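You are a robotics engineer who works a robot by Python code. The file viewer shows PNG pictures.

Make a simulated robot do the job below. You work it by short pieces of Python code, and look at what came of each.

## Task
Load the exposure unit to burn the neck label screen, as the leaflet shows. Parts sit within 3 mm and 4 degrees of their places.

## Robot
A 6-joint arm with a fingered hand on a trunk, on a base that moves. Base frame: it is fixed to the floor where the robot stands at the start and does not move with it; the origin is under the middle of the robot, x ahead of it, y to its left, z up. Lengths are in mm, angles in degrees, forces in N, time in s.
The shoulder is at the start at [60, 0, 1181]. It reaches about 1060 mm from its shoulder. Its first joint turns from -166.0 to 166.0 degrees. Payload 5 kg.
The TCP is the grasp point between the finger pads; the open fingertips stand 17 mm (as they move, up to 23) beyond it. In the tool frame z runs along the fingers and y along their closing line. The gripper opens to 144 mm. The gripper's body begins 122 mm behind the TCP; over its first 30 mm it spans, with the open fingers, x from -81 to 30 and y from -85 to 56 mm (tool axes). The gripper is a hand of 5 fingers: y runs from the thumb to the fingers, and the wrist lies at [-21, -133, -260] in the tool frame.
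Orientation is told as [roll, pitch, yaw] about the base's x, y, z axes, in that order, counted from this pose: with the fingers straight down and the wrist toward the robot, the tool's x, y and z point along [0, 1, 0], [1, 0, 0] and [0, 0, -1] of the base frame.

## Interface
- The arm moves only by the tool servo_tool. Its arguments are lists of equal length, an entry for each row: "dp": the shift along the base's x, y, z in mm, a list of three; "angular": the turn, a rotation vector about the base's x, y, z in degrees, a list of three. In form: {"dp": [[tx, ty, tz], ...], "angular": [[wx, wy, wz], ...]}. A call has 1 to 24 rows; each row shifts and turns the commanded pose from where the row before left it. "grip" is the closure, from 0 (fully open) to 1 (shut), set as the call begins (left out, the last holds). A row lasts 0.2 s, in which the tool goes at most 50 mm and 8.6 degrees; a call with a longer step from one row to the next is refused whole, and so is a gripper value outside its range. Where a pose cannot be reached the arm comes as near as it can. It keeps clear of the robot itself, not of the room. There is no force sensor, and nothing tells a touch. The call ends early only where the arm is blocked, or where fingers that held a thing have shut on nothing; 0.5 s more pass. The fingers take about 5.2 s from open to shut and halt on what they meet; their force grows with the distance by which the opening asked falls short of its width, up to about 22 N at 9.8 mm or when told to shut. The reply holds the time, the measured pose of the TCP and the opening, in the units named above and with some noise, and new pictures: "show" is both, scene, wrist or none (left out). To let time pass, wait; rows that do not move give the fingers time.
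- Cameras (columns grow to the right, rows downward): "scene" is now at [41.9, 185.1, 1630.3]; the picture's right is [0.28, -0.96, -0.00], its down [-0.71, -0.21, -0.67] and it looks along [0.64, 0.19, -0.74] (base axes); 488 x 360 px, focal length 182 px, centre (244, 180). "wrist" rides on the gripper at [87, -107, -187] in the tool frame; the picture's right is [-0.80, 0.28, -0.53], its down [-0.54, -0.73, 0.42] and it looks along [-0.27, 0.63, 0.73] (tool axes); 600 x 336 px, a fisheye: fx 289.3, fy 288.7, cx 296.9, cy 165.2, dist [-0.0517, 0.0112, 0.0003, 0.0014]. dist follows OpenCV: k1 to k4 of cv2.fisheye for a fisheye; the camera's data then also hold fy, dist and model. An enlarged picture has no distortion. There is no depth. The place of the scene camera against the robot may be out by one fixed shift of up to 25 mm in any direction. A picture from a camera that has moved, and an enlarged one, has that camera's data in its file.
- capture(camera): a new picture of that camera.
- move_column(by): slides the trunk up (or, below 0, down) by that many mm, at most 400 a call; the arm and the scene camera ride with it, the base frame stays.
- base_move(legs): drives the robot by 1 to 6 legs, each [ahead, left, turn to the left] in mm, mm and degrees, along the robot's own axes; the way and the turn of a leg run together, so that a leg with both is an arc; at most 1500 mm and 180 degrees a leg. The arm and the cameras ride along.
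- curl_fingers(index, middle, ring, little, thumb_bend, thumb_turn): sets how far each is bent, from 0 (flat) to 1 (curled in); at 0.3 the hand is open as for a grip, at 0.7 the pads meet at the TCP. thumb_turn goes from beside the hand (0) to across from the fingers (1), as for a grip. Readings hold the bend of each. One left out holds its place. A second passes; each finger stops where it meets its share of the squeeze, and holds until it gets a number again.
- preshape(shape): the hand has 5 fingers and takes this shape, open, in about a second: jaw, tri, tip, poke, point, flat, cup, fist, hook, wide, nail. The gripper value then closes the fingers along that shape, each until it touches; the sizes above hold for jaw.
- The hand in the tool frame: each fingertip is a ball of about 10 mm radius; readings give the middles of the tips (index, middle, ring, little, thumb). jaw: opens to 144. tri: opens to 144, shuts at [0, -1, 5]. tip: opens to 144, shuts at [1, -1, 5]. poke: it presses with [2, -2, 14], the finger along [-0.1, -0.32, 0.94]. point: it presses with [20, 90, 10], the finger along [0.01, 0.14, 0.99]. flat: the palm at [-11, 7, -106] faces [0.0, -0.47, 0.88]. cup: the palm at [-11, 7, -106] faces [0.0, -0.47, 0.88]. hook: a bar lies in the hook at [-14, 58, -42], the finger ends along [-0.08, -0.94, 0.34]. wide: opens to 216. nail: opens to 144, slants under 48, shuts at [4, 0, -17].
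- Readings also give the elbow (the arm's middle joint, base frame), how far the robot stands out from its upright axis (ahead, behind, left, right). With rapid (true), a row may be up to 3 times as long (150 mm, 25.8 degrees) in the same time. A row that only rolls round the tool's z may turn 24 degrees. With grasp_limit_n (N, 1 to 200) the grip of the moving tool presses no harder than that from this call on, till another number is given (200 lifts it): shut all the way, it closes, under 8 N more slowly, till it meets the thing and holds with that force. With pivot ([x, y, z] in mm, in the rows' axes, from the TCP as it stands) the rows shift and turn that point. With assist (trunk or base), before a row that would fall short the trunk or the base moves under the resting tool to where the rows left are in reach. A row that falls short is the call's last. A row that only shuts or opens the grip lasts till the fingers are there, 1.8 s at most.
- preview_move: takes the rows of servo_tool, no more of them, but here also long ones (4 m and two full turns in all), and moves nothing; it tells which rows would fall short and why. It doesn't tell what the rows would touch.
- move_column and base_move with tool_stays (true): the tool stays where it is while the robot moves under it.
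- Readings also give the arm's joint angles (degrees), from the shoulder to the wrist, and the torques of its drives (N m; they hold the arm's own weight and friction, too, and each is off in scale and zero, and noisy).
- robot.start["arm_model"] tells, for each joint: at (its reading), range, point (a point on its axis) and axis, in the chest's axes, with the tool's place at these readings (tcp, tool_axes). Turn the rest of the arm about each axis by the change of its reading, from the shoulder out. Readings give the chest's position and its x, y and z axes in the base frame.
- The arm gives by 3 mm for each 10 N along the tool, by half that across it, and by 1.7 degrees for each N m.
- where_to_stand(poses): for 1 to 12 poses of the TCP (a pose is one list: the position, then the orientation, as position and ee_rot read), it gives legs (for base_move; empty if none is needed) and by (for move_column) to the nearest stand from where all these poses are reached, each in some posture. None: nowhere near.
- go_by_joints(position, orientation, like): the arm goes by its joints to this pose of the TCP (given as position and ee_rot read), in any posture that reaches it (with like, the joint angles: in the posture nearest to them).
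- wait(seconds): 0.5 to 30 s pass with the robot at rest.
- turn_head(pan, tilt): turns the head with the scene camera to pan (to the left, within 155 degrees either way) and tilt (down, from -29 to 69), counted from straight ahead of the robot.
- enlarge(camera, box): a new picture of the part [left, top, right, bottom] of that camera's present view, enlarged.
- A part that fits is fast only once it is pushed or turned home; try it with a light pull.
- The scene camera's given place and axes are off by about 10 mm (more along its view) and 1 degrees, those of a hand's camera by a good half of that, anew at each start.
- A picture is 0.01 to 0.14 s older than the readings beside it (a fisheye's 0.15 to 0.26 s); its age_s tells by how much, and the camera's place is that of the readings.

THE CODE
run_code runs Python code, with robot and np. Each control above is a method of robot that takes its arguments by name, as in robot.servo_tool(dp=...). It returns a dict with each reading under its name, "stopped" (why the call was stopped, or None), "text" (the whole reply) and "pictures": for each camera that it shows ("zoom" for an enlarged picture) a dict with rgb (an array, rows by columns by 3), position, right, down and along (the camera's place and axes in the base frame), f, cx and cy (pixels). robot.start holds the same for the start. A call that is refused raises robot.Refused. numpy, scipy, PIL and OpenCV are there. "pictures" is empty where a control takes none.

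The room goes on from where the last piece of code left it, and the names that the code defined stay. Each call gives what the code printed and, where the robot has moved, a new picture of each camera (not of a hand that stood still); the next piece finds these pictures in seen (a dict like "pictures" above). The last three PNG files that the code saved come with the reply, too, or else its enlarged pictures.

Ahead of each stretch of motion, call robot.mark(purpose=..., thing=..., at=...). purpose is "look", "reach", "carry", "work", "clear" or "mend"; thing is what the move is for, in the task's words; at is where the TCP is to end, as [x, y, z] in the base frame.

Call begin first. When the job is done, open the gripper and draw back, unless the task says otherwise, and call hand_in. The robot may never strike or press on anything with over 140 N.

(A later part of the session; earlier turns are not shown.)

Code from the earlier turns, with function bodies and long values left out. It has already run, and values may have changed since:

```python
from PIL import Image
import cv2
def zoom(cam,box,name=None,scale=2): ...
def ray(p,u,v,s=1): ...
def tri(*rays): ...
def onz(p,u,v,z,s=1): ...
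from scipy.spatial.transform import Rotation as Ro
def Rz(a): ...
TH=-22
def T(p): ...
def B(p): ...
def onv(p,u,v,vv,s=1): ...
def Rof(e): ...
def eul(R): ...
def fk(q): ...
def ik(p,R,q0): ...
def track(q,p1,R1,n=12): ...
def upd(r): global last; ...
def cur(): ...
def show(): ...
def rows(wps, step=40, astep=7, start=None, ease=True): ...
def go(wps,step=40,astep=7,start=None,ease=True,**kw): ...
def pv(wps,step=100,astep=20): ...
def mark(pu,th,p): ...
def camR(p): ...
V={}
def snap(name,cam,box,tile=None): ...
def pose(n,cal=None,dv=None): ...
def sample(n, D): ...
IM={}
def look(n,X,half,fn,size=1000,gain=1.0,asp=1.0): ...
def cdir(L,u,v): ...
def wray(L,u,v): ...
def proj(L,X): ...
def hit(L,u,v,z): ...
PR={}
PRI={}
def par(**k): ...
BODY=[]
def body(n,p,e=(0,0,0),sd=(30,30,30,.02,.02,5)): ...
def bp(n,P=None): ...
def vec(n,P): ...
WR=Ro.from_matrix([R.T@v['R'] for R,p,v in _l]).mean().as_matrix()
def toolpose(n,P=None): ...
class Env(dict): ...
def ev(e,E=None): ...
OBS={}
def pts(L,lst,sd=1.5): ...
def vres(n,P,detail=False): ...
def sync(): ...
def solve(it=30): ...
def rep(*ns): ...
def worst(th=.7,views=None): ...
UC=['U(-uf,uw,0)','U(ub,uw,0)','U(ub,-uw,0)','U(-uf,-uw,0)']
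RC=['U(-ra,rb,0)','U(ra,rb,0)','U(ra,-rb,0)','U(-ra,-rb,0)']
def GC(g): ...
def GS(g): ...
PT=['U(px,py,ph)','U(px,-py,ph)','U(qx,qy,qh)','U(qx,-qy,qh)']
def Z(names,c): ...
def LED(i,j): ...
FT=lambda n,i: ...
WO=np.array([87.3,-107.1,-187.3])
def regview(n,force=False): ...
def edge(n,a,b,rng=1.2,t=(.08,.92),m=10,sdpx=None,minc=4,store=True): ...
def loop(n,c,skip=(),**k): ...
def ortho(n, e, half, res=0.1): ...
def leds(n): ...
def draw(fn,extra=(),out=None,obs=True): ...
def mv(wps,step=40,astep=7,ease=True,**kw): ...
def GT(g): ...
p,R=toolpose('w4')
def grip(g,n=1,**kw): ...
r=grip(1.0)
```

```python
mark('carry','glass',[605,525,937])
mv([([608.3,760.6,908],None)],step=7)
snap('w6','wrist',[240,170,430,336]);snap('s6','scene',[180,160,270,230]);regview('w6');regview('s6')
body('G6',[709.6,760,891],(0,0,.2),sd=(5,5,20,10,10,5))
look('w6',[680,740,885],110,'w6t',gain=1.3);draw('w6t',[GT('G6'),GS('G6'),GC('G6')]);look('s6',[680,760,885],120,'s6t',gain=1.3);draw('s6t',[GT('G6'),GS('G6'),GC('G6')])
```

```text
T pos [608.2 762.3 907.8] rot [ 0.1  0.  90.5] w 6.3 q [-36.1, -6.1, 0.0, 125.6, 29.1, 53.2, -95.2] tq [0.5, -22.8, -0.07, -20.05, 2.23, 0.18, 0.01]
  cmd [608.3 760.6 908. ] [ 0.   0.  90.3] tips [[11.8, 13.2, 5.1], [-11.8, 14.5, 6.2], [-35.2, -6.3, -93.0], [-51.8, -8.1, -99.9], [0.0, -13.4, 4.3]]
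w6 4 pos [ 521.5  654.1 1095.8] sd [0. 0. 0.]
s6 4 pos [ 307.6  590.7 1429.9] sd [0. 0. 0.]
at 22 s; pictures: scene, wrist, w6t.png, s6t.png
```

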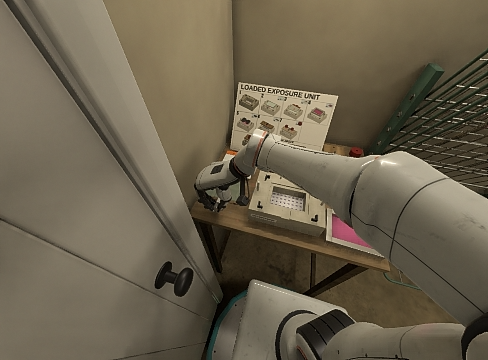

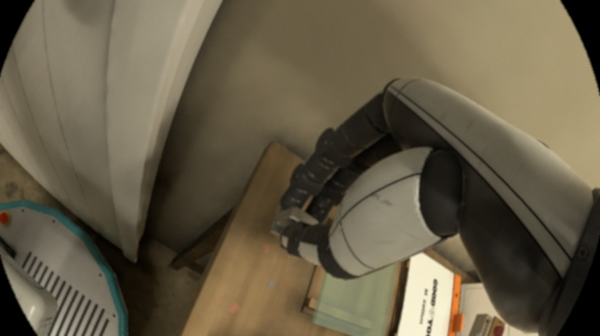

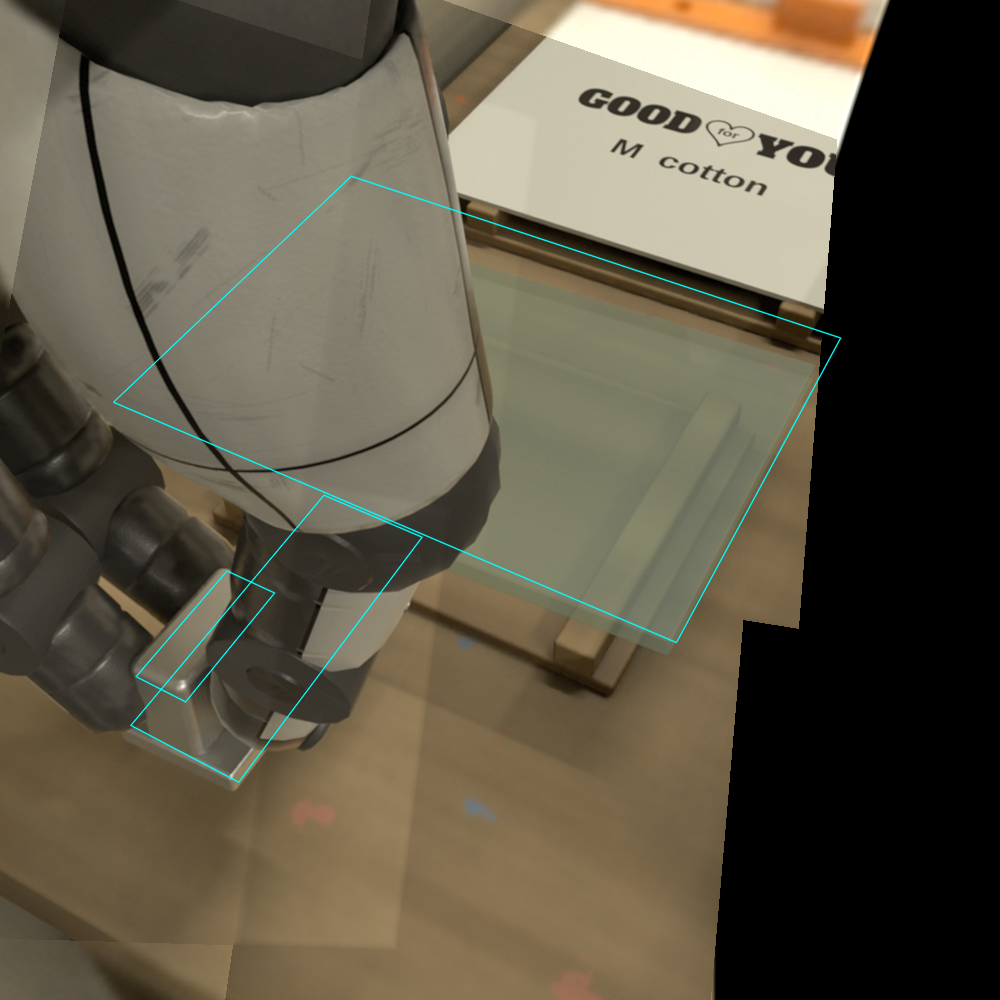

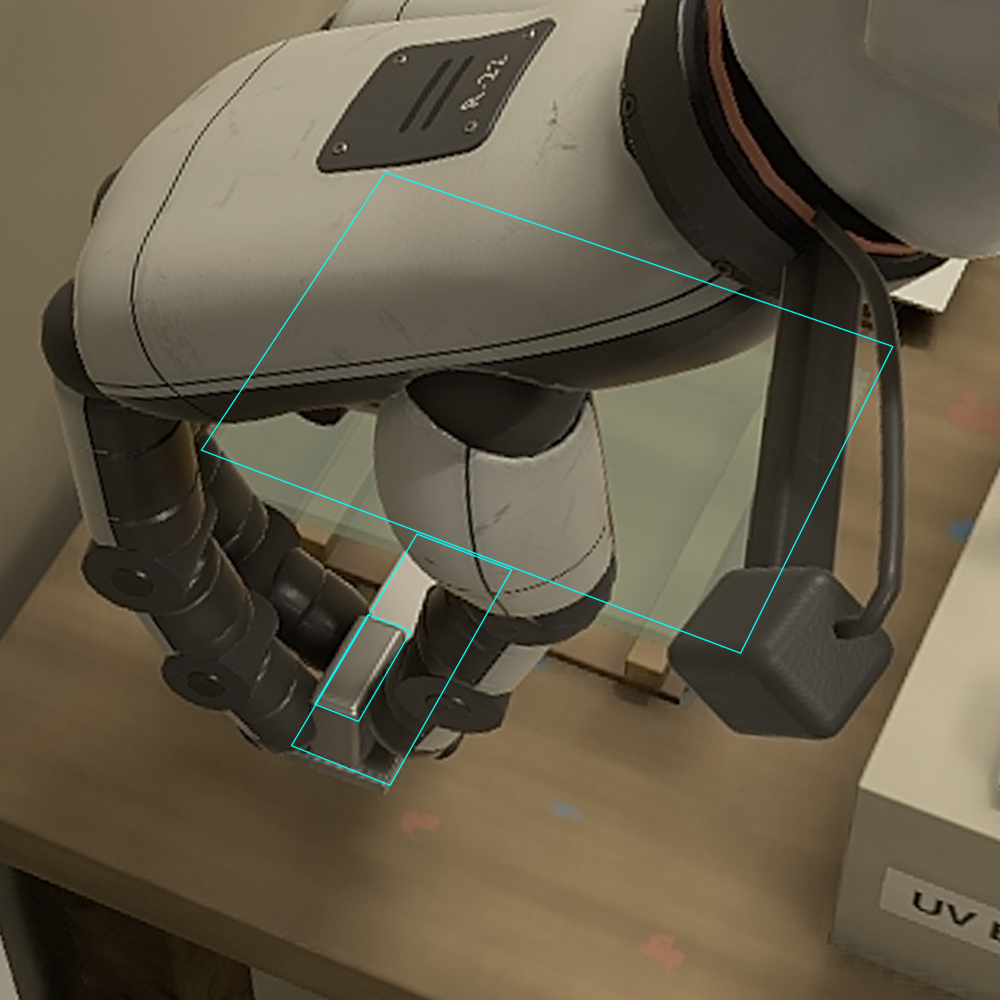

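```python
def lpts(L,a,b,uv,sd=1.5):
    L=IM[L];regview(L['n']);OBS.setdefault(L['n'],{})[(a,b)]=('e',np.array([cdir(L,*x) for x in uv]),sd/L['f'])
c=GC('G6')
pts('w6t',Z(c,[None,None,(818,367),(668,651)])+Z(GT('G6'),[(130,668),(222,568),None,(182,691)])+Z(GS('G6'),[None,None,None,(233,780)]),2)
lpts('w6t',c[1],c[2],[(472,259),(600,299)],2);lpts('w6t',c[3],c[0],[(455,563)],2)
pts('s6t',Z(c,[None,None,(871,373),None])+Z(GT('G6'),[(313,698),(364,615),(404,628),(355,715)]),3)
solve(10);rep('G6');worst(views=['w6','s6'])
def rel(b,n):
    p,R=toolpose(n);q,S=bp(b);return R.T@(q-p),R.T@S
def aim(rl,q,S):
    R=S@rl[1].T;return np.array(q)-R@rl[0],R
rl=rel('G6','w6');q,S=bp('U');p,R=aim(rl,q+[0,0,25],S);print(p,eul(R))
pv([([p[0],755,1010],R),([p[0],p[1],1010],R),(p,R)])
```

```text
cost 202.9 n 1113 10

G6 [707.4, 762.68, 883.47, -0.47, 4.97, 1.41] sd [1.11, 0.92, 1.48, 0.49, 0.29, 0.3] 
w6 []
s6 []
[605.3 525.3 960.3] [-4.9 -0.5 89.3]
every row is in reach
fingertips at the last pose, as now bent (base frame): [[752.0, 276.0, 955.0], [775.0, 268.0, 956.0], [780.0, 243.0, 1056.0], [794.0, 235.0, 1065.0], [753.0, 247.0, 957.0]]
at 22 s; pictures: scene, wrist
```

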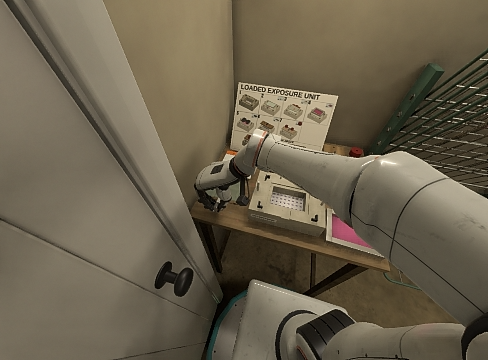

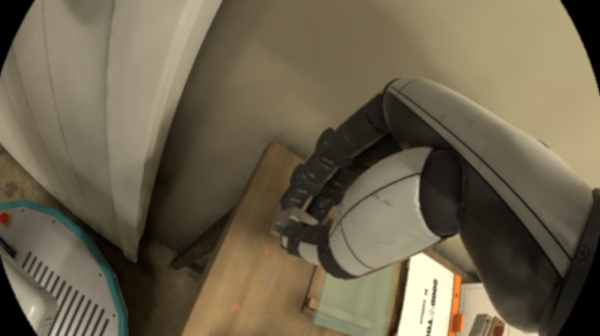

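```python
mv([([606,758,985],R),([605,745,1015],R)],step=22)
snap('w7','wrist',[240,200,430,336]);regview('w7')
def held(b,n,rl,sd=(2,2,2,4,4,3)):
    regview(n);p,R=toolpose(n);body(b,p+R@rl[0],Ro.from_matrix(R@rl[1]).as_euler('xyz',degrees=True),sd)
held('G7','w7',rl,(5,5,15,5,8,4))
look('w7',ev('G7(-30,-20,0)'),110,'w7t',gain=1.3);draw('w7t',[GT('G7'),GS('G7'),GC('G7')])
```

```text
T pos [ 604.2  747.8 1015.3] rot [-4.8 -0.6 89.5] w 6.5 q [-36.6, -16.7, 0.0, 119.9, 16.6, 62.7, -85.8] tq [0.39, -18.01, -0.26, -21.84, 2.32, -0.75, 0.06]
  cmd [ 605.  745. 1015.] [-4.9 -0.5 89.3] tips [[11.8, 13.2, 5.1], [-12.2, 13.5, 4.4], [-35.2, -6.3, -93.0], [-51.8, -8.1, -99.9], [0.0, -13.4, 4.3]]
w7 4 pos [ 499.2  640.5 1192.5] sd [0. 0. 0.]
at 24 s; pictures: scene, wrist, w7t.png
```

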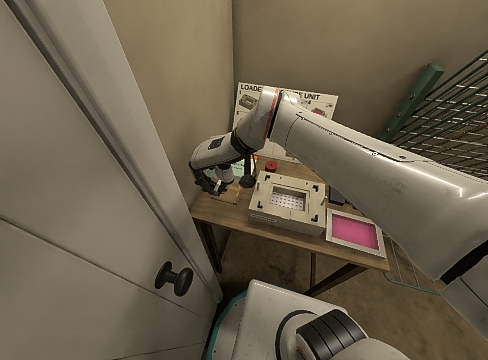

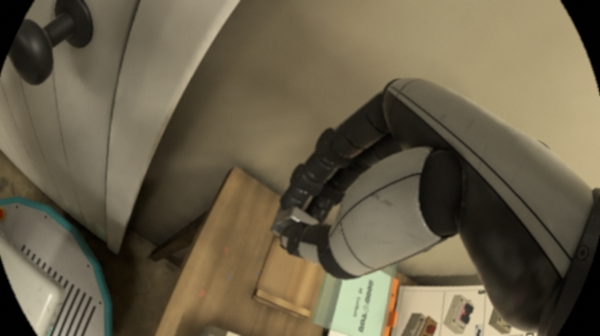

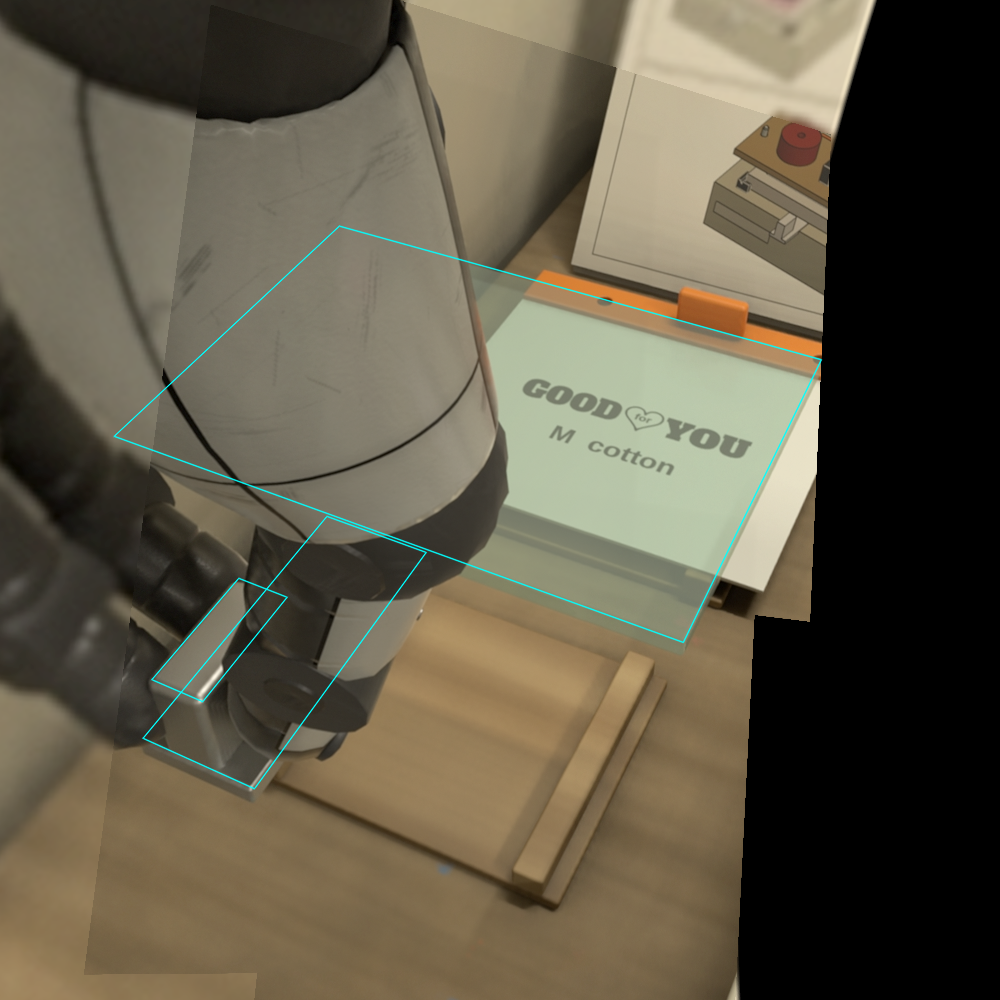

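```python
p,R=aim(rl,q+[0,0,15],S)
mv([([p[0],560,1015],R),([p[0],p[1],1000],R),(p,R)],step=28)
snap('w8','wrist',[230,170,430,336]);snap('s8','scene',[235,160,345,260]);regview('s8')
held('G8','w8',rl)
look('w8',ev('G8(-30,-20,0)'),110,'w8t',gain=1.3);draw('w8t',[GT('G8'),GS('G8'),GC('G8'),RC,UC],out='a');look('s8',ev('G8(-30,0,0)'),135,'s8t',gain=1.3);
```

```text
T pos [608.  528.4 952.9] rot [-4.7 -0.6 89.5] w 7.6 q [2.7, -25.8, 0.0, 135.9, 15.4, 85.1, -131.8] tq [0.95, -10.67, -0.46, -19.49, 3.09, 1.63, 0.09]
  cmd [605.3 525.3 950.3] [-4.9 -0.5 89.3] tips [[11.8, 13.2, 5.1], [-13.0, 13.3, 4.8], [-35.2, -6.3, -93.0], [-51.8, -8.1, -99.9], [1.4, -15.1, 4.0]]
w8 6 pos [ 504.2  420.6 1130.7] sd [0. 0. 0.]
s8 4 pos [ 307.2  589.8 1430. ] sd [0. 0. 0.]
at 27 s; pictures: scene, wrist, w8t.png, a.png, s8t.png
```

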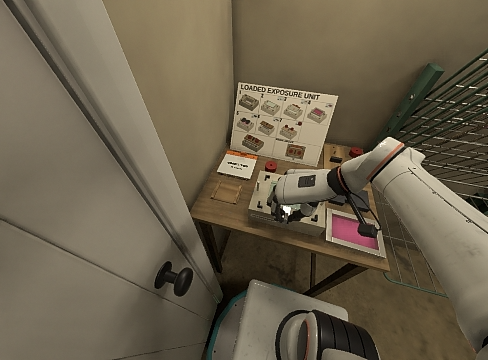

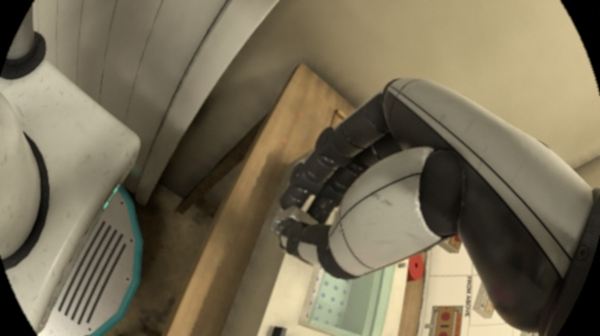

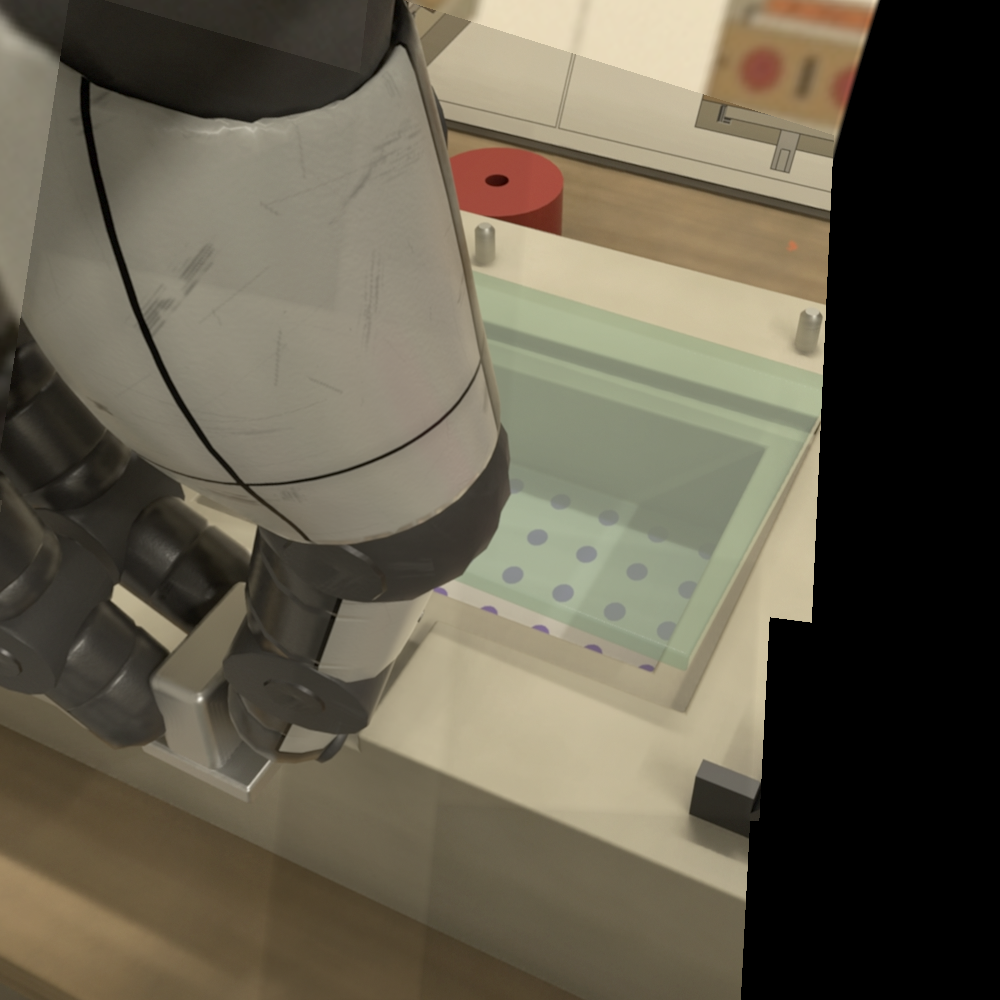

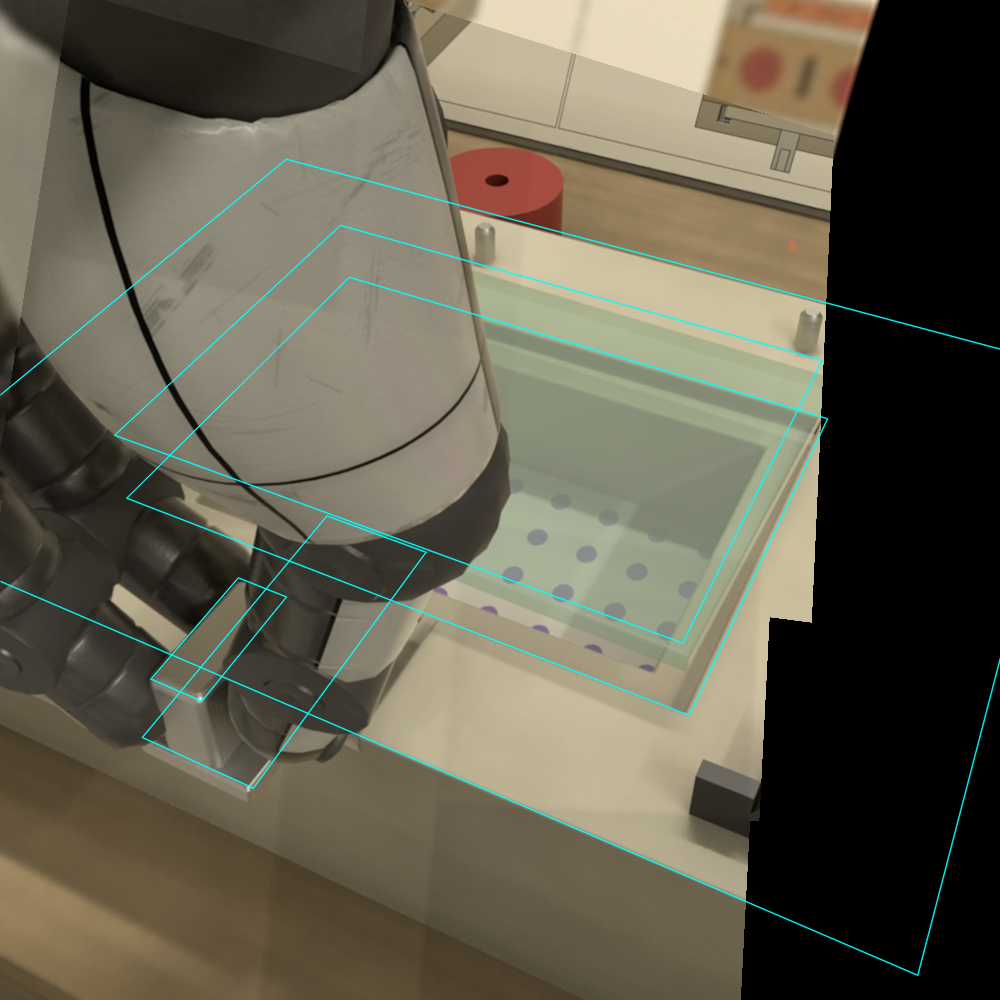

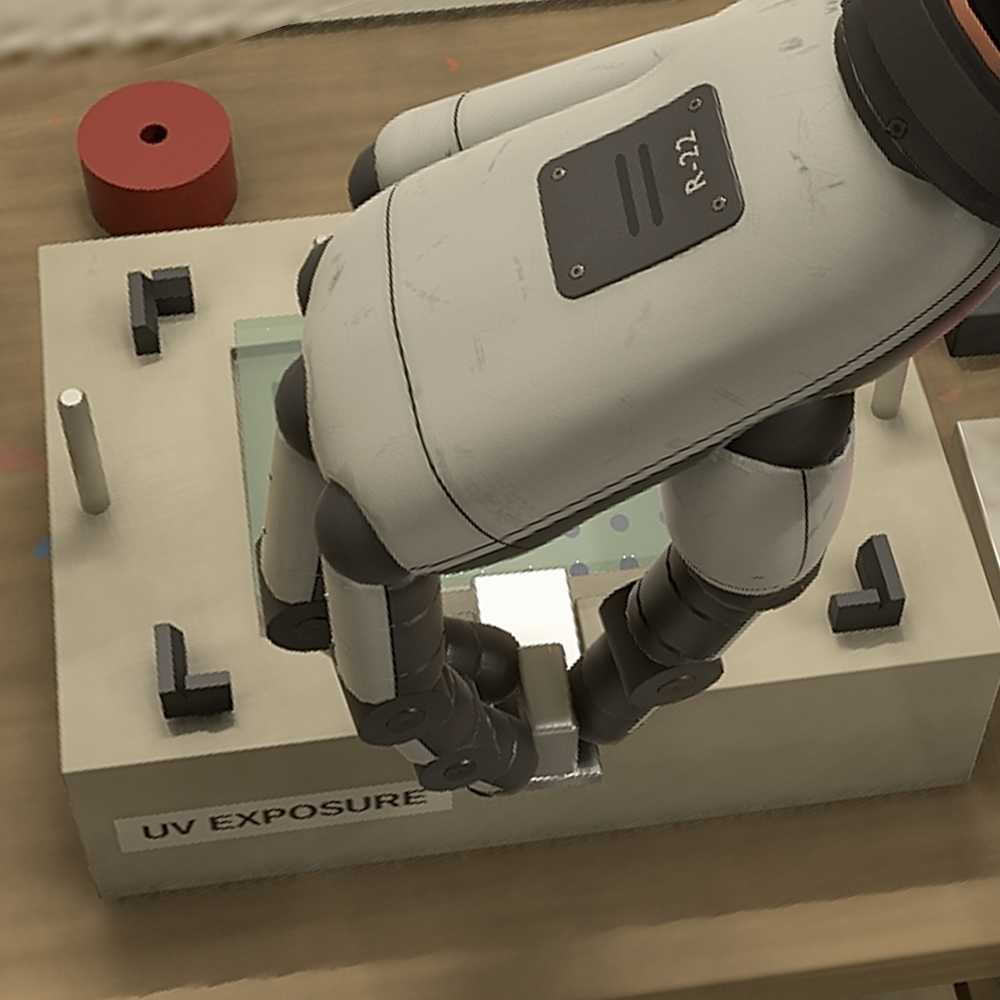

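```python
def multi(items,fn,size=500,gain=1.3,cols=3):
    # items: (view, point, half); returns sheet; click with mp()
    Ls=[look(n,ev(e) if isinstance(e,str) else e,h,None,size,gain) for n,e,h in items]
    rws=(len(Ls)+cols-1)//cols;sh=np.zeros((rws*size,cols*size,3),'u1')
    for i,L in enumerate(Ls): sh[i//cols*size:(i//cols+1)*size,i%cols*size:(i%cols+1)*size]=L['im']
    sh[::size]=255;sh[:,::size]=255
    Image.fromarray(sh).save(fn+'.png');IM[fn]=dict(Ls=Ls,size=size,cols=cols)
def cell(fn,u,v):
    M=IM[fn];s=M['size'];return M['Ls'][int(v//s)*M['cols']+int(u//s)],u%s,v%s
def mp(fn,lst,sd=3):
    for e,u,v in lst:
        L,a,b=cell(fn,u,v);pts(L,[(e,a,b)],sd)
def ml(fn,a,b,uv,sd=3):
    L=cell(fn,*uv[0])[0];regview(L['n']);OBS.setdefault(L['n'],{})[(a,b)]=('e',np.array([cdir(*cell(fn,*x)) for x in uv]),sd/L['f'])
multi([('w8','G8(-ga,-gb,-6)',20),('w8','G8(ga,-gb+10,-6)',20),('w8','G8(-108,0,10)',22),('s8','G8(ga,gb-8,-6)',20),('s8','G8(-ga,0,-3)',35),('s8','G8(-108,0,10)',25)],'m')
```

```text
at 27 s; pictures: m.png
```

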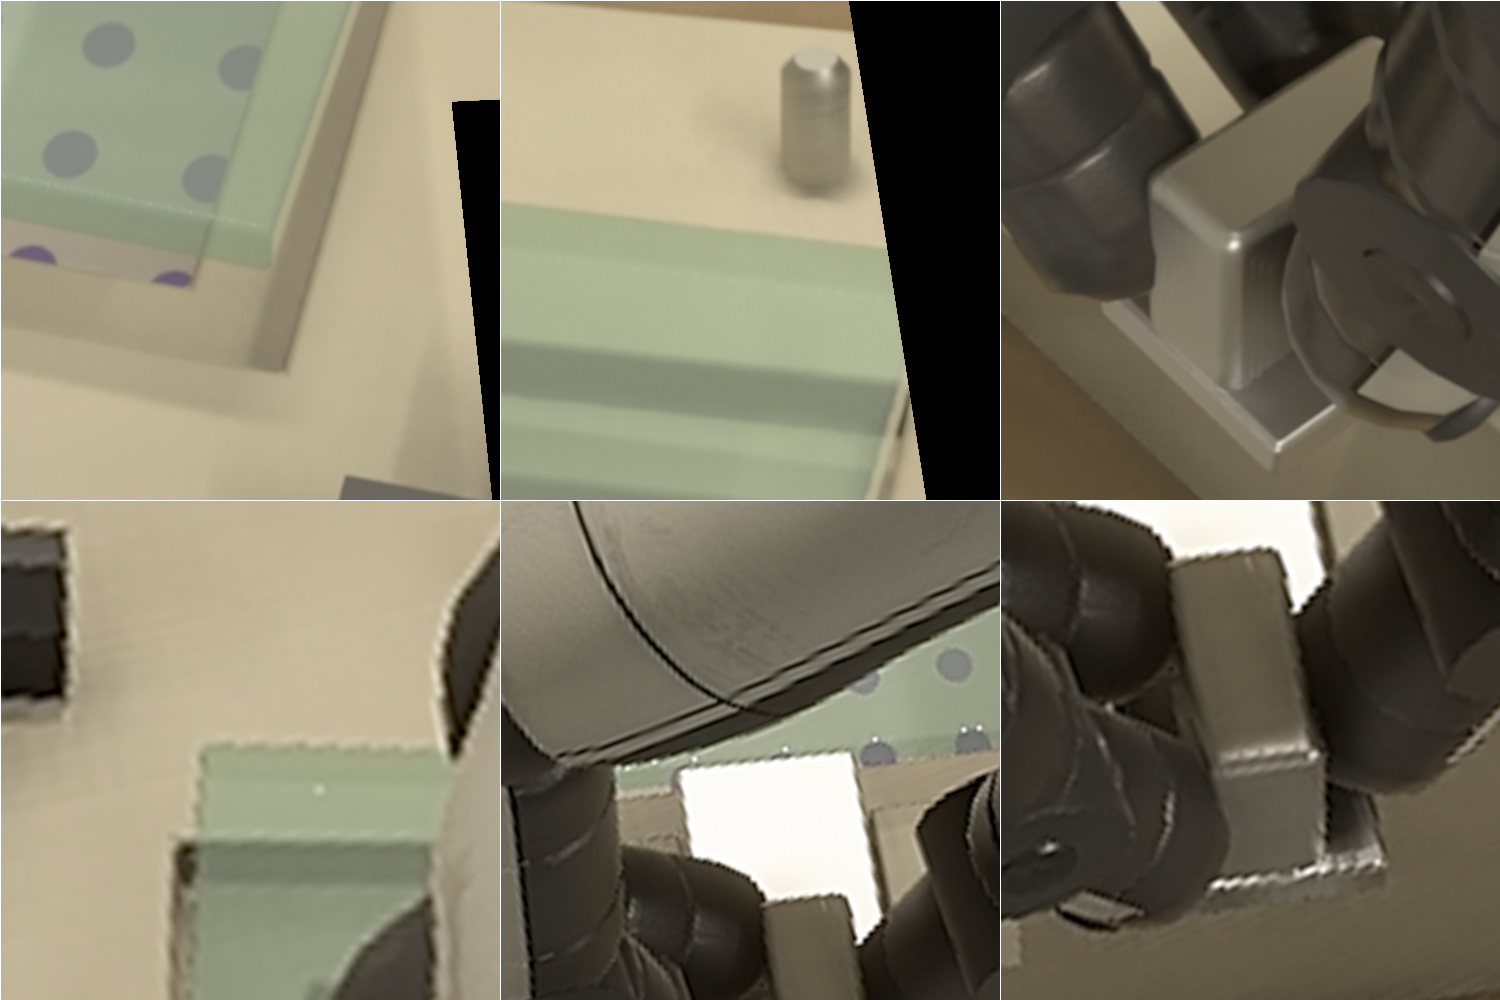

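```python
par(gt=(5,1));c=GC('G8')
mp('m',[(c[3],273,231),('G8(-ga,-gb,-gt)',270,270),(RC[3],286,373),(PT[3],816,58),(c[1],201,743),(RC[1],173,836),(RC[2],913,381)]+Z(GT('G8'),[(1146,178),(1376,33),None,(1235,240)])+Z(GS('G8'),[(1098,300),None,None,(1277,449)])+Z(GT('G8'),[(1219,767),(1170,557),(1280,545),(1323,755)])+Z(GS('G8'),[None,(679,769),(853,751),(1385,860)]))
ml('m',c[1],c[2],[(505,202),(700,224),(883,247)]);ml('m',c[2],c[3],[(351,3),(310,122),(873,455),(897,382)]);ml('m','G8(-ga,-gb,-gt)','G8(-ga,gb,-gt)',[(3,218),(150,247)]);ml('m','G8(-ga,-gb,-gt)','G8(-ga,gb,-gt)',[(620,793),(930,760),(995,752)])
pts('w8t',[(PT[2],485,227),('W(r2x,r2y,tz)',793,246)])
solve(8)
print(edge('w8',UC[3],UC[0],t=(.15,.42)),edge('w8',UC[1],UC[2],t=(.35,.72)),edge('w8',RC[2],RC[3],t=(.3,.95)),edge('w8',RC[1],RC[2],t=(.35,.95)),edge('s8',UC[0],UC[1]),edge('s8',UC[3],UC[0],t=(.68,.98)),edge('s8',UC[1],UC[2],t=(.02,.3)),edge('s8',UC[2],UC[3],t=(.5,.98)))
def inU(b):
    q,S=bp('U');p,R=bp(b);return S.T@(p-q),Ro.from_matrix(S.T@R).as_euler('xyz',degrees=True)
solve(8);rep('scene','wrist','U','G8','ga','gb','gt','ra','rb');worst(.5,views=['w8','s8']);print(inU('G8'));p,R=toolpose('w8');print(p,eul(R))
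rl=rel('G8','w8');q,S=bp('U');p,R=aim(rl,q+[0,0,7],S);print(p,eul(R))
```

```text
cost 277.1 n 1188 8
10 10 10 10 10 0 0 0
cost 293.4 n 1238 8

scene [6.26, -4.59, -17.5, -1.32, 1.0, -0.22] sd [1.36, 1.22, 1.47, 0.1, 0.12, 0.1] 
wrist [-1.85, 1.5, 1.88, -1.04, -0.72, -0.13] sd [0.45, 0.54, 1.14, 0.1, 0.09, 0.11] 
U [706.7, 524.84, 919.32, -0.0, 0.0, 0.33] sd [0.68, 0.6, 0.9, 0.02, 0.02, 0.12] 
G8 [707.94, 523.8, 934.88, -0.5, 1.59, -1.03] sd [0.71, 0.61, 0.92, 0.24, 0.14, 0.17] ga=50.3±0.1 gb=70.0±0.1 gt=4.9±0.3 ra=51.3±0.1 rb=71.3±0.1 
w8 [('G8(-t0,-tw,th)', 0.6), ('G8(-gs,gw,gz)', 1.3), ('U(qx,qy,qh)', 0.6), ('W(r2x,r2y,tz)', 0.6)]
s8 [('G8(ga,gb,0)', 0.7), ('U(ra,rb,0)', 2.8), ('G8(-t0,tw,th)', 0.6), ('G8(-gs,-gw,gz)', 0.6)]
(array([ 1.2, -1.1, 15.6]), array([-0.5,  1.6, -1.4]))
[607.7 527.7 952.3] [-4.7 -0.6 89.4]
[605.9 526.2 941. ] [-6.3 -1.1 90.8]
at 27 s; pictures: none, as the robot has not moved
```

```python
draw('s8t',[RC,UC,GC('G8')],out='a');print(np.round(vec('ds8',PR),2).tolist())
for n in ('s3','s4','s5','s6','s8'): print(n,V[n]['o'],np.round(np.degrees(Ro.from_matrix(V[n]['R']@V['s3']['R'].T).as_rotvec()),2).tolist(),V[n]['rd']['chest axes'],[(p['f'],p['cx'],p['cy']) for p in V[n]['tiles'][:4]])
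```

```text
[0.24, -0.29, 1.04, -0.03, -0.07, 0.02]
s3 [ 307.7  590.6 1429.9] [0.0, 0.0, 0.0] [[0.9288, -0.3706, -0.0004], [0.3706, 0.9288, -0.0011], [0.0008, 0.0009, 1.0]] [(1089.1, 508.0, 540.0), (1089.1, 508.0, 282.0), (1089.1, 508.0, 24.0), (1089.1, 508.0, -240.0)]
s4 [ 307.5  590.6 1429.9] [-0.0, -0.01, 0.0] [[0.9288, -0.3706, -0.0003], [0.3706, 0.9288, -0.0011], [0.0006, 0.0009, 1.0]] [(1089.1, 448.0, 600.0), (1089.1, 448.0, 360.0), (1089.1, 448.0, 120.0), (1089.1, 448.0, -120.0)]
s5 [ 307.5  590.6 1429.9] [-0.0, -0.01, 0.0] [[0.9288, -0.3706, -0.0003], [0.3706, 0.9288, -0.0011], [0.0007, 0.0009, 1.0]] [(1089.1, 388.0, 120.0), (1089.1, 388.0, 60.0)]
s6 [ 307.6  590.7 1429.9] [-0.01, -0.01, 0.0] [[0.9288, -0.3706, -0.0003], [0.3706, 0.9288, -0.0011], [0.0007, 0.0009, 1.0]] [(1089.1, 388.0, 120.0), (1089.1, 388.0, 60.0), (1089.1, 328.0, 120.0), (1089.1, 328.0, 60.0)]
s8 [ 307.2  589.8 1430. ] [0.03, -0.02, -0.0] [[0.9288, -0.3706, -0.0001], [0.3706, 0.9288, -0.0006], [0.0003, 0.0005, 1.0]] [(1089.1, 58.0, 120.0), (1089.1, 58.0, -120.0), (1089.1, -122.0, 120.0), (1089.1, -122.0, -120.0)]
at 27 s; pictures: a.png
```

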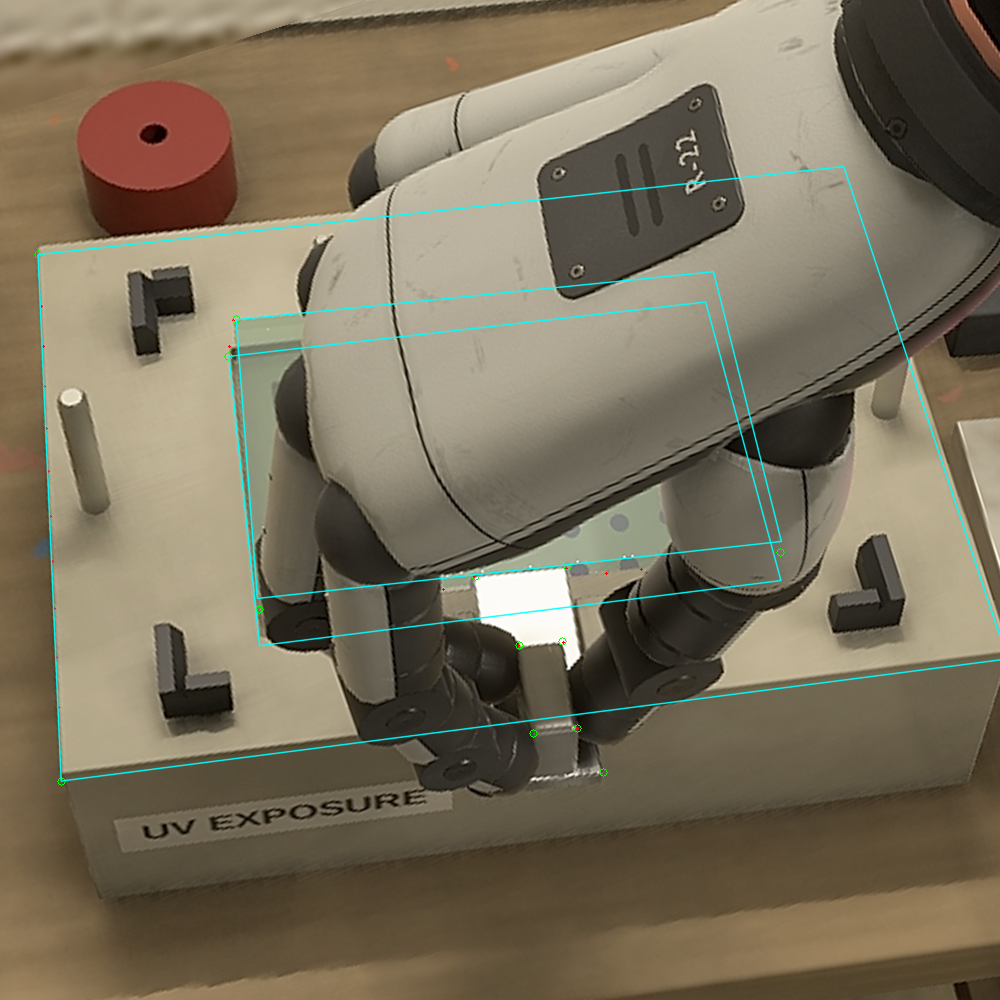

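```python
def regview(n,force=False):
    if f'd{n}_0' in PR and not force: return
    v=V[n];m=np.zeros(6);s=(.15,.01)
    if v['cam']=='wrist':
        R=Rz(TH).T@Rof(v['rd']['ee_rot']);p=T(v['rd']['position'])
        m=np.r_[p+R@WO-v['o'],np.degrees(Ro.from_matrix(R@WR@v['R'].T).as_rotvec())]/2;s=(.9,.12)
    par(**{f'd{n}_{i}':(float(m[i]),s[i//3]) for i in range(6)})
for n in V: regview(n,True)
pts('s8t',[(UC[0],62,772),(UC[1],37,246)],1)
solve(10)
print(edge('s8',UC[0],UC[1]),edge('s8',UC[3],UC[0],t=(.68,.98)),edge('s8',UC[1],UC[2],t=(.02,.3)),edge('s8',UC[2],UC[3],t=(.5,.98)))
solve(20);rep('scene','wrist','U','G8','ga','gb','gt','ra','rb');worst(.5,views=['w8','s8']);print(inU('G8'));p,R=toolpose('w8');print(p,eul(R))
for n in OBS: print(n,np.round(vec('d'+n,PR),2).tolist(),np.round([2*PRI[f'd{n}_{i}'][0] for i in range(6)],2).tolist())
rl=rel('G8','w8');q,S=bp('U');p,R=aim(rl,q+[0,0,7],S);print(p,eul(R))
```

```text
cost 327.1 n 1244 10
10 10 10 10
cost 333.0 n 1274 13

scene [7.08, -4.92, -15.4, -1.38, 0.92, -0.23] sd [1.27, 0.77, 1.35, 0.06, 0.11, 0.12] 
wrist [-1.97, 1.71, 2.55, -1.0, -0.71, -0.2] sd [0.53, 0.62, 1.13, 0.13, 0.12, 0.13] 
U [706.44, 525.39, 920.18, 0.01, 0.0, 0.36] sd [0.76, 0.65, 0.94, 0.02, 0.02, 0.16] 
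G8 [707.44, 524.36, 934.21, -1.75, 1.33, -0.94] sd [0.78, 0.67, 0.95, 0.19, 0.14, 0.2] ga=50.1±0.1 gb=69.8±0.1 gt=4.6±0.3 ra=51.1±0.1 rb=71.0±0.1 
w8 [('G8(-t0,tw,th)', 0.7), ('G8(-t1,tw,th)', 1.2), ('G8(-t0,-tw,th)', 1.6), ('G8(-gs,-gw,gz)', 1.2), ('U(qx,qy,qh)', 0.6), ('W(r2x,r2y,tz)', 0.7)]
s8 [('G8(ga,gb,0)', 1.1), ('G8(-t1,-tw,th)', 0.8), ('G8(-ga,gw,gz)', 0.9), ('G8(-ga,-gw,gz)', 1.4), ('G8(-gs,-gw,gz)', 1.1), (('G8(-ga,-gb,-gt)', 'G8(-ga,gb,-gt)'), -1.7)]
(array([ 1., -1., 14.]), array([-1.8,  1.3, -1.3]))
[608.1 528.2 952.3] [-4.8 -0.6 89.4]
s1 [0.06, 0.2, 0.06, 0.01, -0.01, 0.01] [0.0, 0.0, 0.0, 0.0, 0.0, 0.0]
s3 [-0.07, 0.0, -0.04, -0.0, 0.0, -0.0] [0.0, 0.0, 0.0, 0.0, 0.0, 0.0]
w1 [1.09, 2.15, -0.44, -0.05, 0.06, -0.01] [1.69, -0.49, 0.07, -0.08, 0.03, -0.03]
w2 [-0.84, -1.51, 2.31, -0.19, 0.09, -0.0] [-0.2, 0.34, 1.94, 0.03, 0.04, -0.01]
w3 [1.22, 0.49, -1.06, 0.12, -0.01, 0.0] [0.61, 0.58, -2.33, -0.02, -0.05, 0.01]
s2 [-0.05, -0.15, -0.0, -0.01, 0.0, -0.01] [0.0, 0.0, 0.0, 0.0, 0.0, 0.0]
w2b [0.58, -0.09, -0.7, 0.04, -0.03, -0.0] [0.89, -0.17, -1.51, 0.07, -0.02, 0.03]
w4 [-0.47, 0.02, -0.05, 0.04, 0.03, 0.09] [-0.0, -0.31, 0.17, 0.04, 0.02, 0.09]
s4 [0.01, -0.02, -0.02, 0.0, 0.0, -0.0] [0.0, 0.0, 0.0, 0.0, 0.0, 0.0]
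w6 [0.69, 0.1, -0.23, 0.05, 0.05, 0.05] [0.72, 0.43, -0.55, 0.1, 0.12, 0.12]
s6 [-0.01, 0.0, -0.0, -0.0, 0.0, 0.0] [0.0, 0.0, 0.0, 0.0, 0.0, 0.0]
w8 [0.19, -0.46, -0.26, 0.17, -0.19, 0.0] [0.56, -0.22, 0.59, 0.14, -0.11, 0.08]
s8 [0.06, -0.03, 0.01, -0.0, -0.0, 0.0] [0.0, 0.0, 0.0, 0.0, 0.0, 0.0]
[606.6 526.5 943. ] [-6.1 -2.4 90.7]
at 27 s; pictures: none, as the robot has not moved
```

```python
r=upd(robot.wait(seconds=0.5));show();print(r['fingertips'])
snap('w9','wrist',[230,170,430,336]);snap('s9','scene',[235,160,345,260]);regview('s9')
held('G9','w9',rl)
multi([('w9','G9(-ga,-gb,-6)',20),('w9','G9(ga,-gb+10,-6)',20),('w9','G9(-108,0,10)',22),('s9','G9(ga,gb-8,-6)',20),('s9','G9(-ga,0,-3)',35),('s9','G9(-108,0,10)',25)],'m')
```

```text
T pos [608.3 528.  953.2] rot [-4.8 -0.5 89.5] w 7.6 q [2.7, -25.8, 0.0, 135.9, 15.4, 85.1, -131.9] tq [0.95, -9.37, 0.12, -19.64, 3.22, 1.7, -0.01]
[[11.8, 13.2, 5.1], [-13.0, 13.3, 4.8], [-35.2, -6.3, -93.0], [-51.8, -8.1, -99.9], [1.4, -15.1, 4.0]]
w9 6 pos [ 504.2  420.2 1130.8] sd [0. 0. 0.]
s9 4 pos [ 307.2  589.8 1430. ] sd [0. 0. 0.]
at 27 s; pictures: scene, wrist, m.png
```

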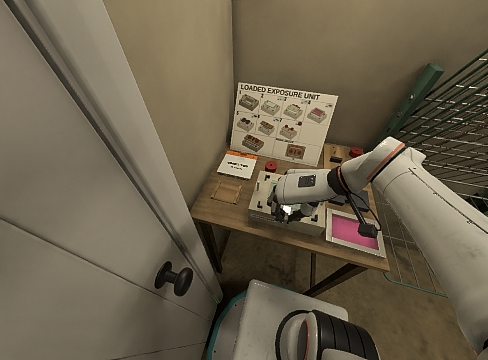

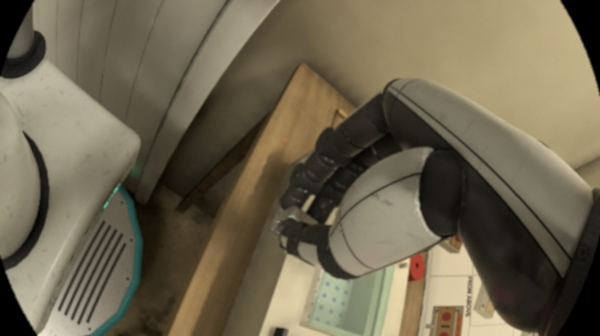

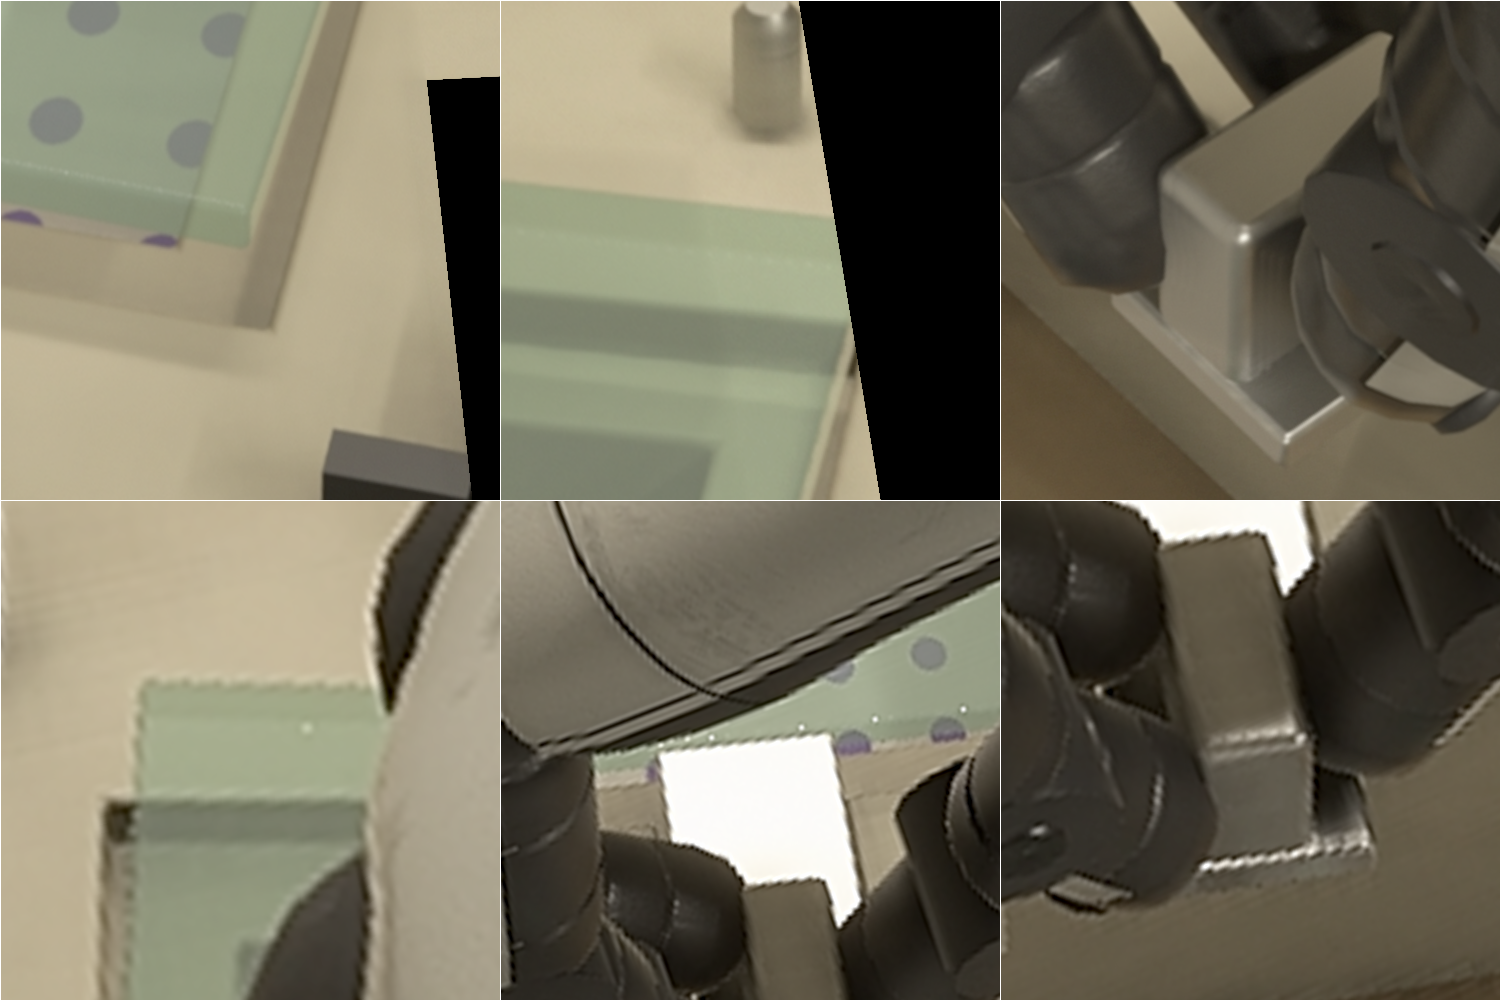

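```python
def drop(*bs):
    for b in bs:
        for n in OBS:
            for k in list(OBS[n]):
                if (b+'(') in ''.join(k) and any(x.startswith(b+'(') for x in ([k] if isinstance(k,str) else k)): del OBS[n][k]
        for i in range(6): PR.pop(f'{b}_{i}',None)
        if b in BODY: BODY.remove(b)
drop('G8','G7','G6')
for n in V:
    if V[n]['cam']=='wrist':
        for i in range(6): PRI[f'd{n}_{i}']=(PRI[f'd{n}_{i}'][0],((.4,.06) if n in('w9','w5') else (1.5,.15))[i//3])
def regview(n,force=False):
    if f'd{n}_0' in PR and not force: return
    v=V[n];m=np.zeros(6);s=(.15,.01)
    if v['cam']=='wrist':
        R=Rz(TH).T@Rof(v['rd']['ee_rot']);p=T(v['rd']['position'])
        m=np.r_[p+R@WO-v['o'],np.degrees(Ro.from_matrix(R@WR@v['R'].T).as_rotvec())]/2;s=(.5,.07)
    par(**{f'd{n}_{i}':(float(m[i]),s[i//3]) for i in range(6)})
for n in ('s3','s4'):
    for k in OBS[n]:
        if isinstance(k,str) and k.startswith('H_'): OBS[n][k]=('p',OBS[n][k][1],1.5/600)
c=GC('G9')
mp('m',[(c[3],251,209),('G9(-ga,-gb,-gt)',248,248),(RC[3],272,330),(PT[3],767,4),(c[1],140,680),(RC[1],101,797)]+Z(GT('G9'),[(1156,172),(1384,28),None,(1244,234)])+Z(GS('G9'),[(1108,293),None,None,(1286,440)])+Z(GT('G9'),[(1205,751),(1158,542),(1266,530),(1309,739)])+Z(GS('G9'),[None,(659,750),(832,732),(1370,842)]))
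ml('m',c[1],c[2],[(505,182),(700,203),(830,217)]);ml('m',c[2],c[3],[(320,3),(287,103),(807,495),(846,325)]);ml('m','G9(-ga,-gb,-gt)','G9(-ga,gb,-gt)',[(3,206),(150,231)]);ml('m','G9(-ga,-gb,-gt)','G9(-ga,gb,-gt)',[(600,775),(900,744),(995,733)])
pts('w5t',[('W(b1x,b1y,tz)',900,822)],5)
print(edge('s9',UC[0],UC[1]),edge('s9',UC[3],UC[0],t=(.68,.98)),edge('s9',UC[1],UC[2],t=(.02,.3)),edge('s9',UC[2],UC[3],t=(.5,.98)))
solve(10)
print(edge('w9',UC[3],UC[0],t=(.15,.42)),edge('w9',UC[1],UC[2],t=(.35,.72)),edge('w9',RC[2],RC[3],t=(.3,.95)),edge('w9',RC[1],RC[2],t=(.35,.95)))
solve(20);rep('scene','wrist','U','G9','ga','gb','gt','ra','rb');worst(.4,views=['w9','s9']);print(inU('G9'));p,R=toolpose('w9');print(p,eul(R))
for n in OBS:
    if n[0]=='w': print(n,np.round(vec('d'+n,PR),2).tolist(),np.round([2*PRI[f'd{n}_{i}'][0] for i in range(6)],2).tolist())
rl=rel('G9','w9');q,S=bp('U');p,R=aim(rl,q+[0,0,7],S);print(p,eul(R))
```

```text
10 10 10 10
cost 241.8 n 1290 10
10 10 10 10
cost 243.1 n 1330 7

scene [8.46, -4.96, -16.04, -1.35, 0.81, -0.38] sd [1.25, 0.77, 1.51, 0.06, 0.12, 0.12] 
wrist [-1.88, 2.74, 1.94, -0.74, -0.73, -0.23] sd [0.54, 0.67, 1.36, 0.13, 0.12, 0.13] 
U [707.0, 525.21, 921.16, 0.0, -0.0, 0.58] sd [0.77, 0.79, 1.08, 0.02, 0.02, 0.17] 
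G9 [707.38, 524.4, 935.35, 0.11, 1.73, -0.9] sd [0.76, 0.79, 1.05, 0.2, 0.13, 0.18] ga=50.0±0.1 gb=69.7±0.1 gt=4.8±0.3 ra=51.1±0.1 rb=71.0±0.1 
w9 [('G9(-t0,tw,th)', 0.6), ('G9(-t0,-tw,th)', 0.5), ('G9(-gs,gw,gz)', 1.7)]
s9 [('G9(-gs,-gw,gz)', 0.5)]
(array([ 0.4, -0.8, 14.2]), array([ 0.1,  1.7, -1.5]))
[607.6 528.1 952.3] [-4.7 -0.5 89.4]
w1 [1.91, 2.54, 0.14, -0.22, -0.04, 0.03] [1.69, -0.49, 0.07, -0.08, 0.03, -0.03]
w2 [-0.71, -2.78, 2.86, -0.19, 0.08, 0.02] [-0.2, 0.34, 1.94, 0.03, 0.04, -0.01]
w3 [1.12, 0.14, -0.6, 0.06, -0.07, 0.04] [0.61, 0.58, -2.33, -0.02, -0.05, 0.01]
w2b [0.87, -0.08, -0.59, 0.03, -0.05, 0.01] [0.89, -0.17, -1.51, 0.07, -0.02, 0.03]
w4 [-0.64, -0.47, 0.36, 0.04, -0.01, 0.09] [-0.0, -0.31, 0.17, 0.04, 0.02, 0.09]
w6 [0.36, 0.21, -0.27, 0.05, 0.06, 0.06] [0.72, 0.43, -0.55, 0.1, 0.12, 0.12]
w8 [1.05, -0.92, 1.4, 0.17, -0.09, 0.0] [0.56, -0.22, 0.59, 0.14, -0.11, 0.08]
w9 [-0.0, 0.21, 0.04, 0.06, -0.02, 0.04] [0.47, 0.08, 0.8, 0.05, -0.11, 0.09]
w5 [-0.21, 0.13, -0.0, 0.05, -0.01, -0.01] [-0.65, 0.42, -0.07, 0.12, 0.0, -0.0]
[606.7 526.3 942.1] [-6.4 -0.4 90.9]
at 27 s; pictures: none, as the robot has not moved
```

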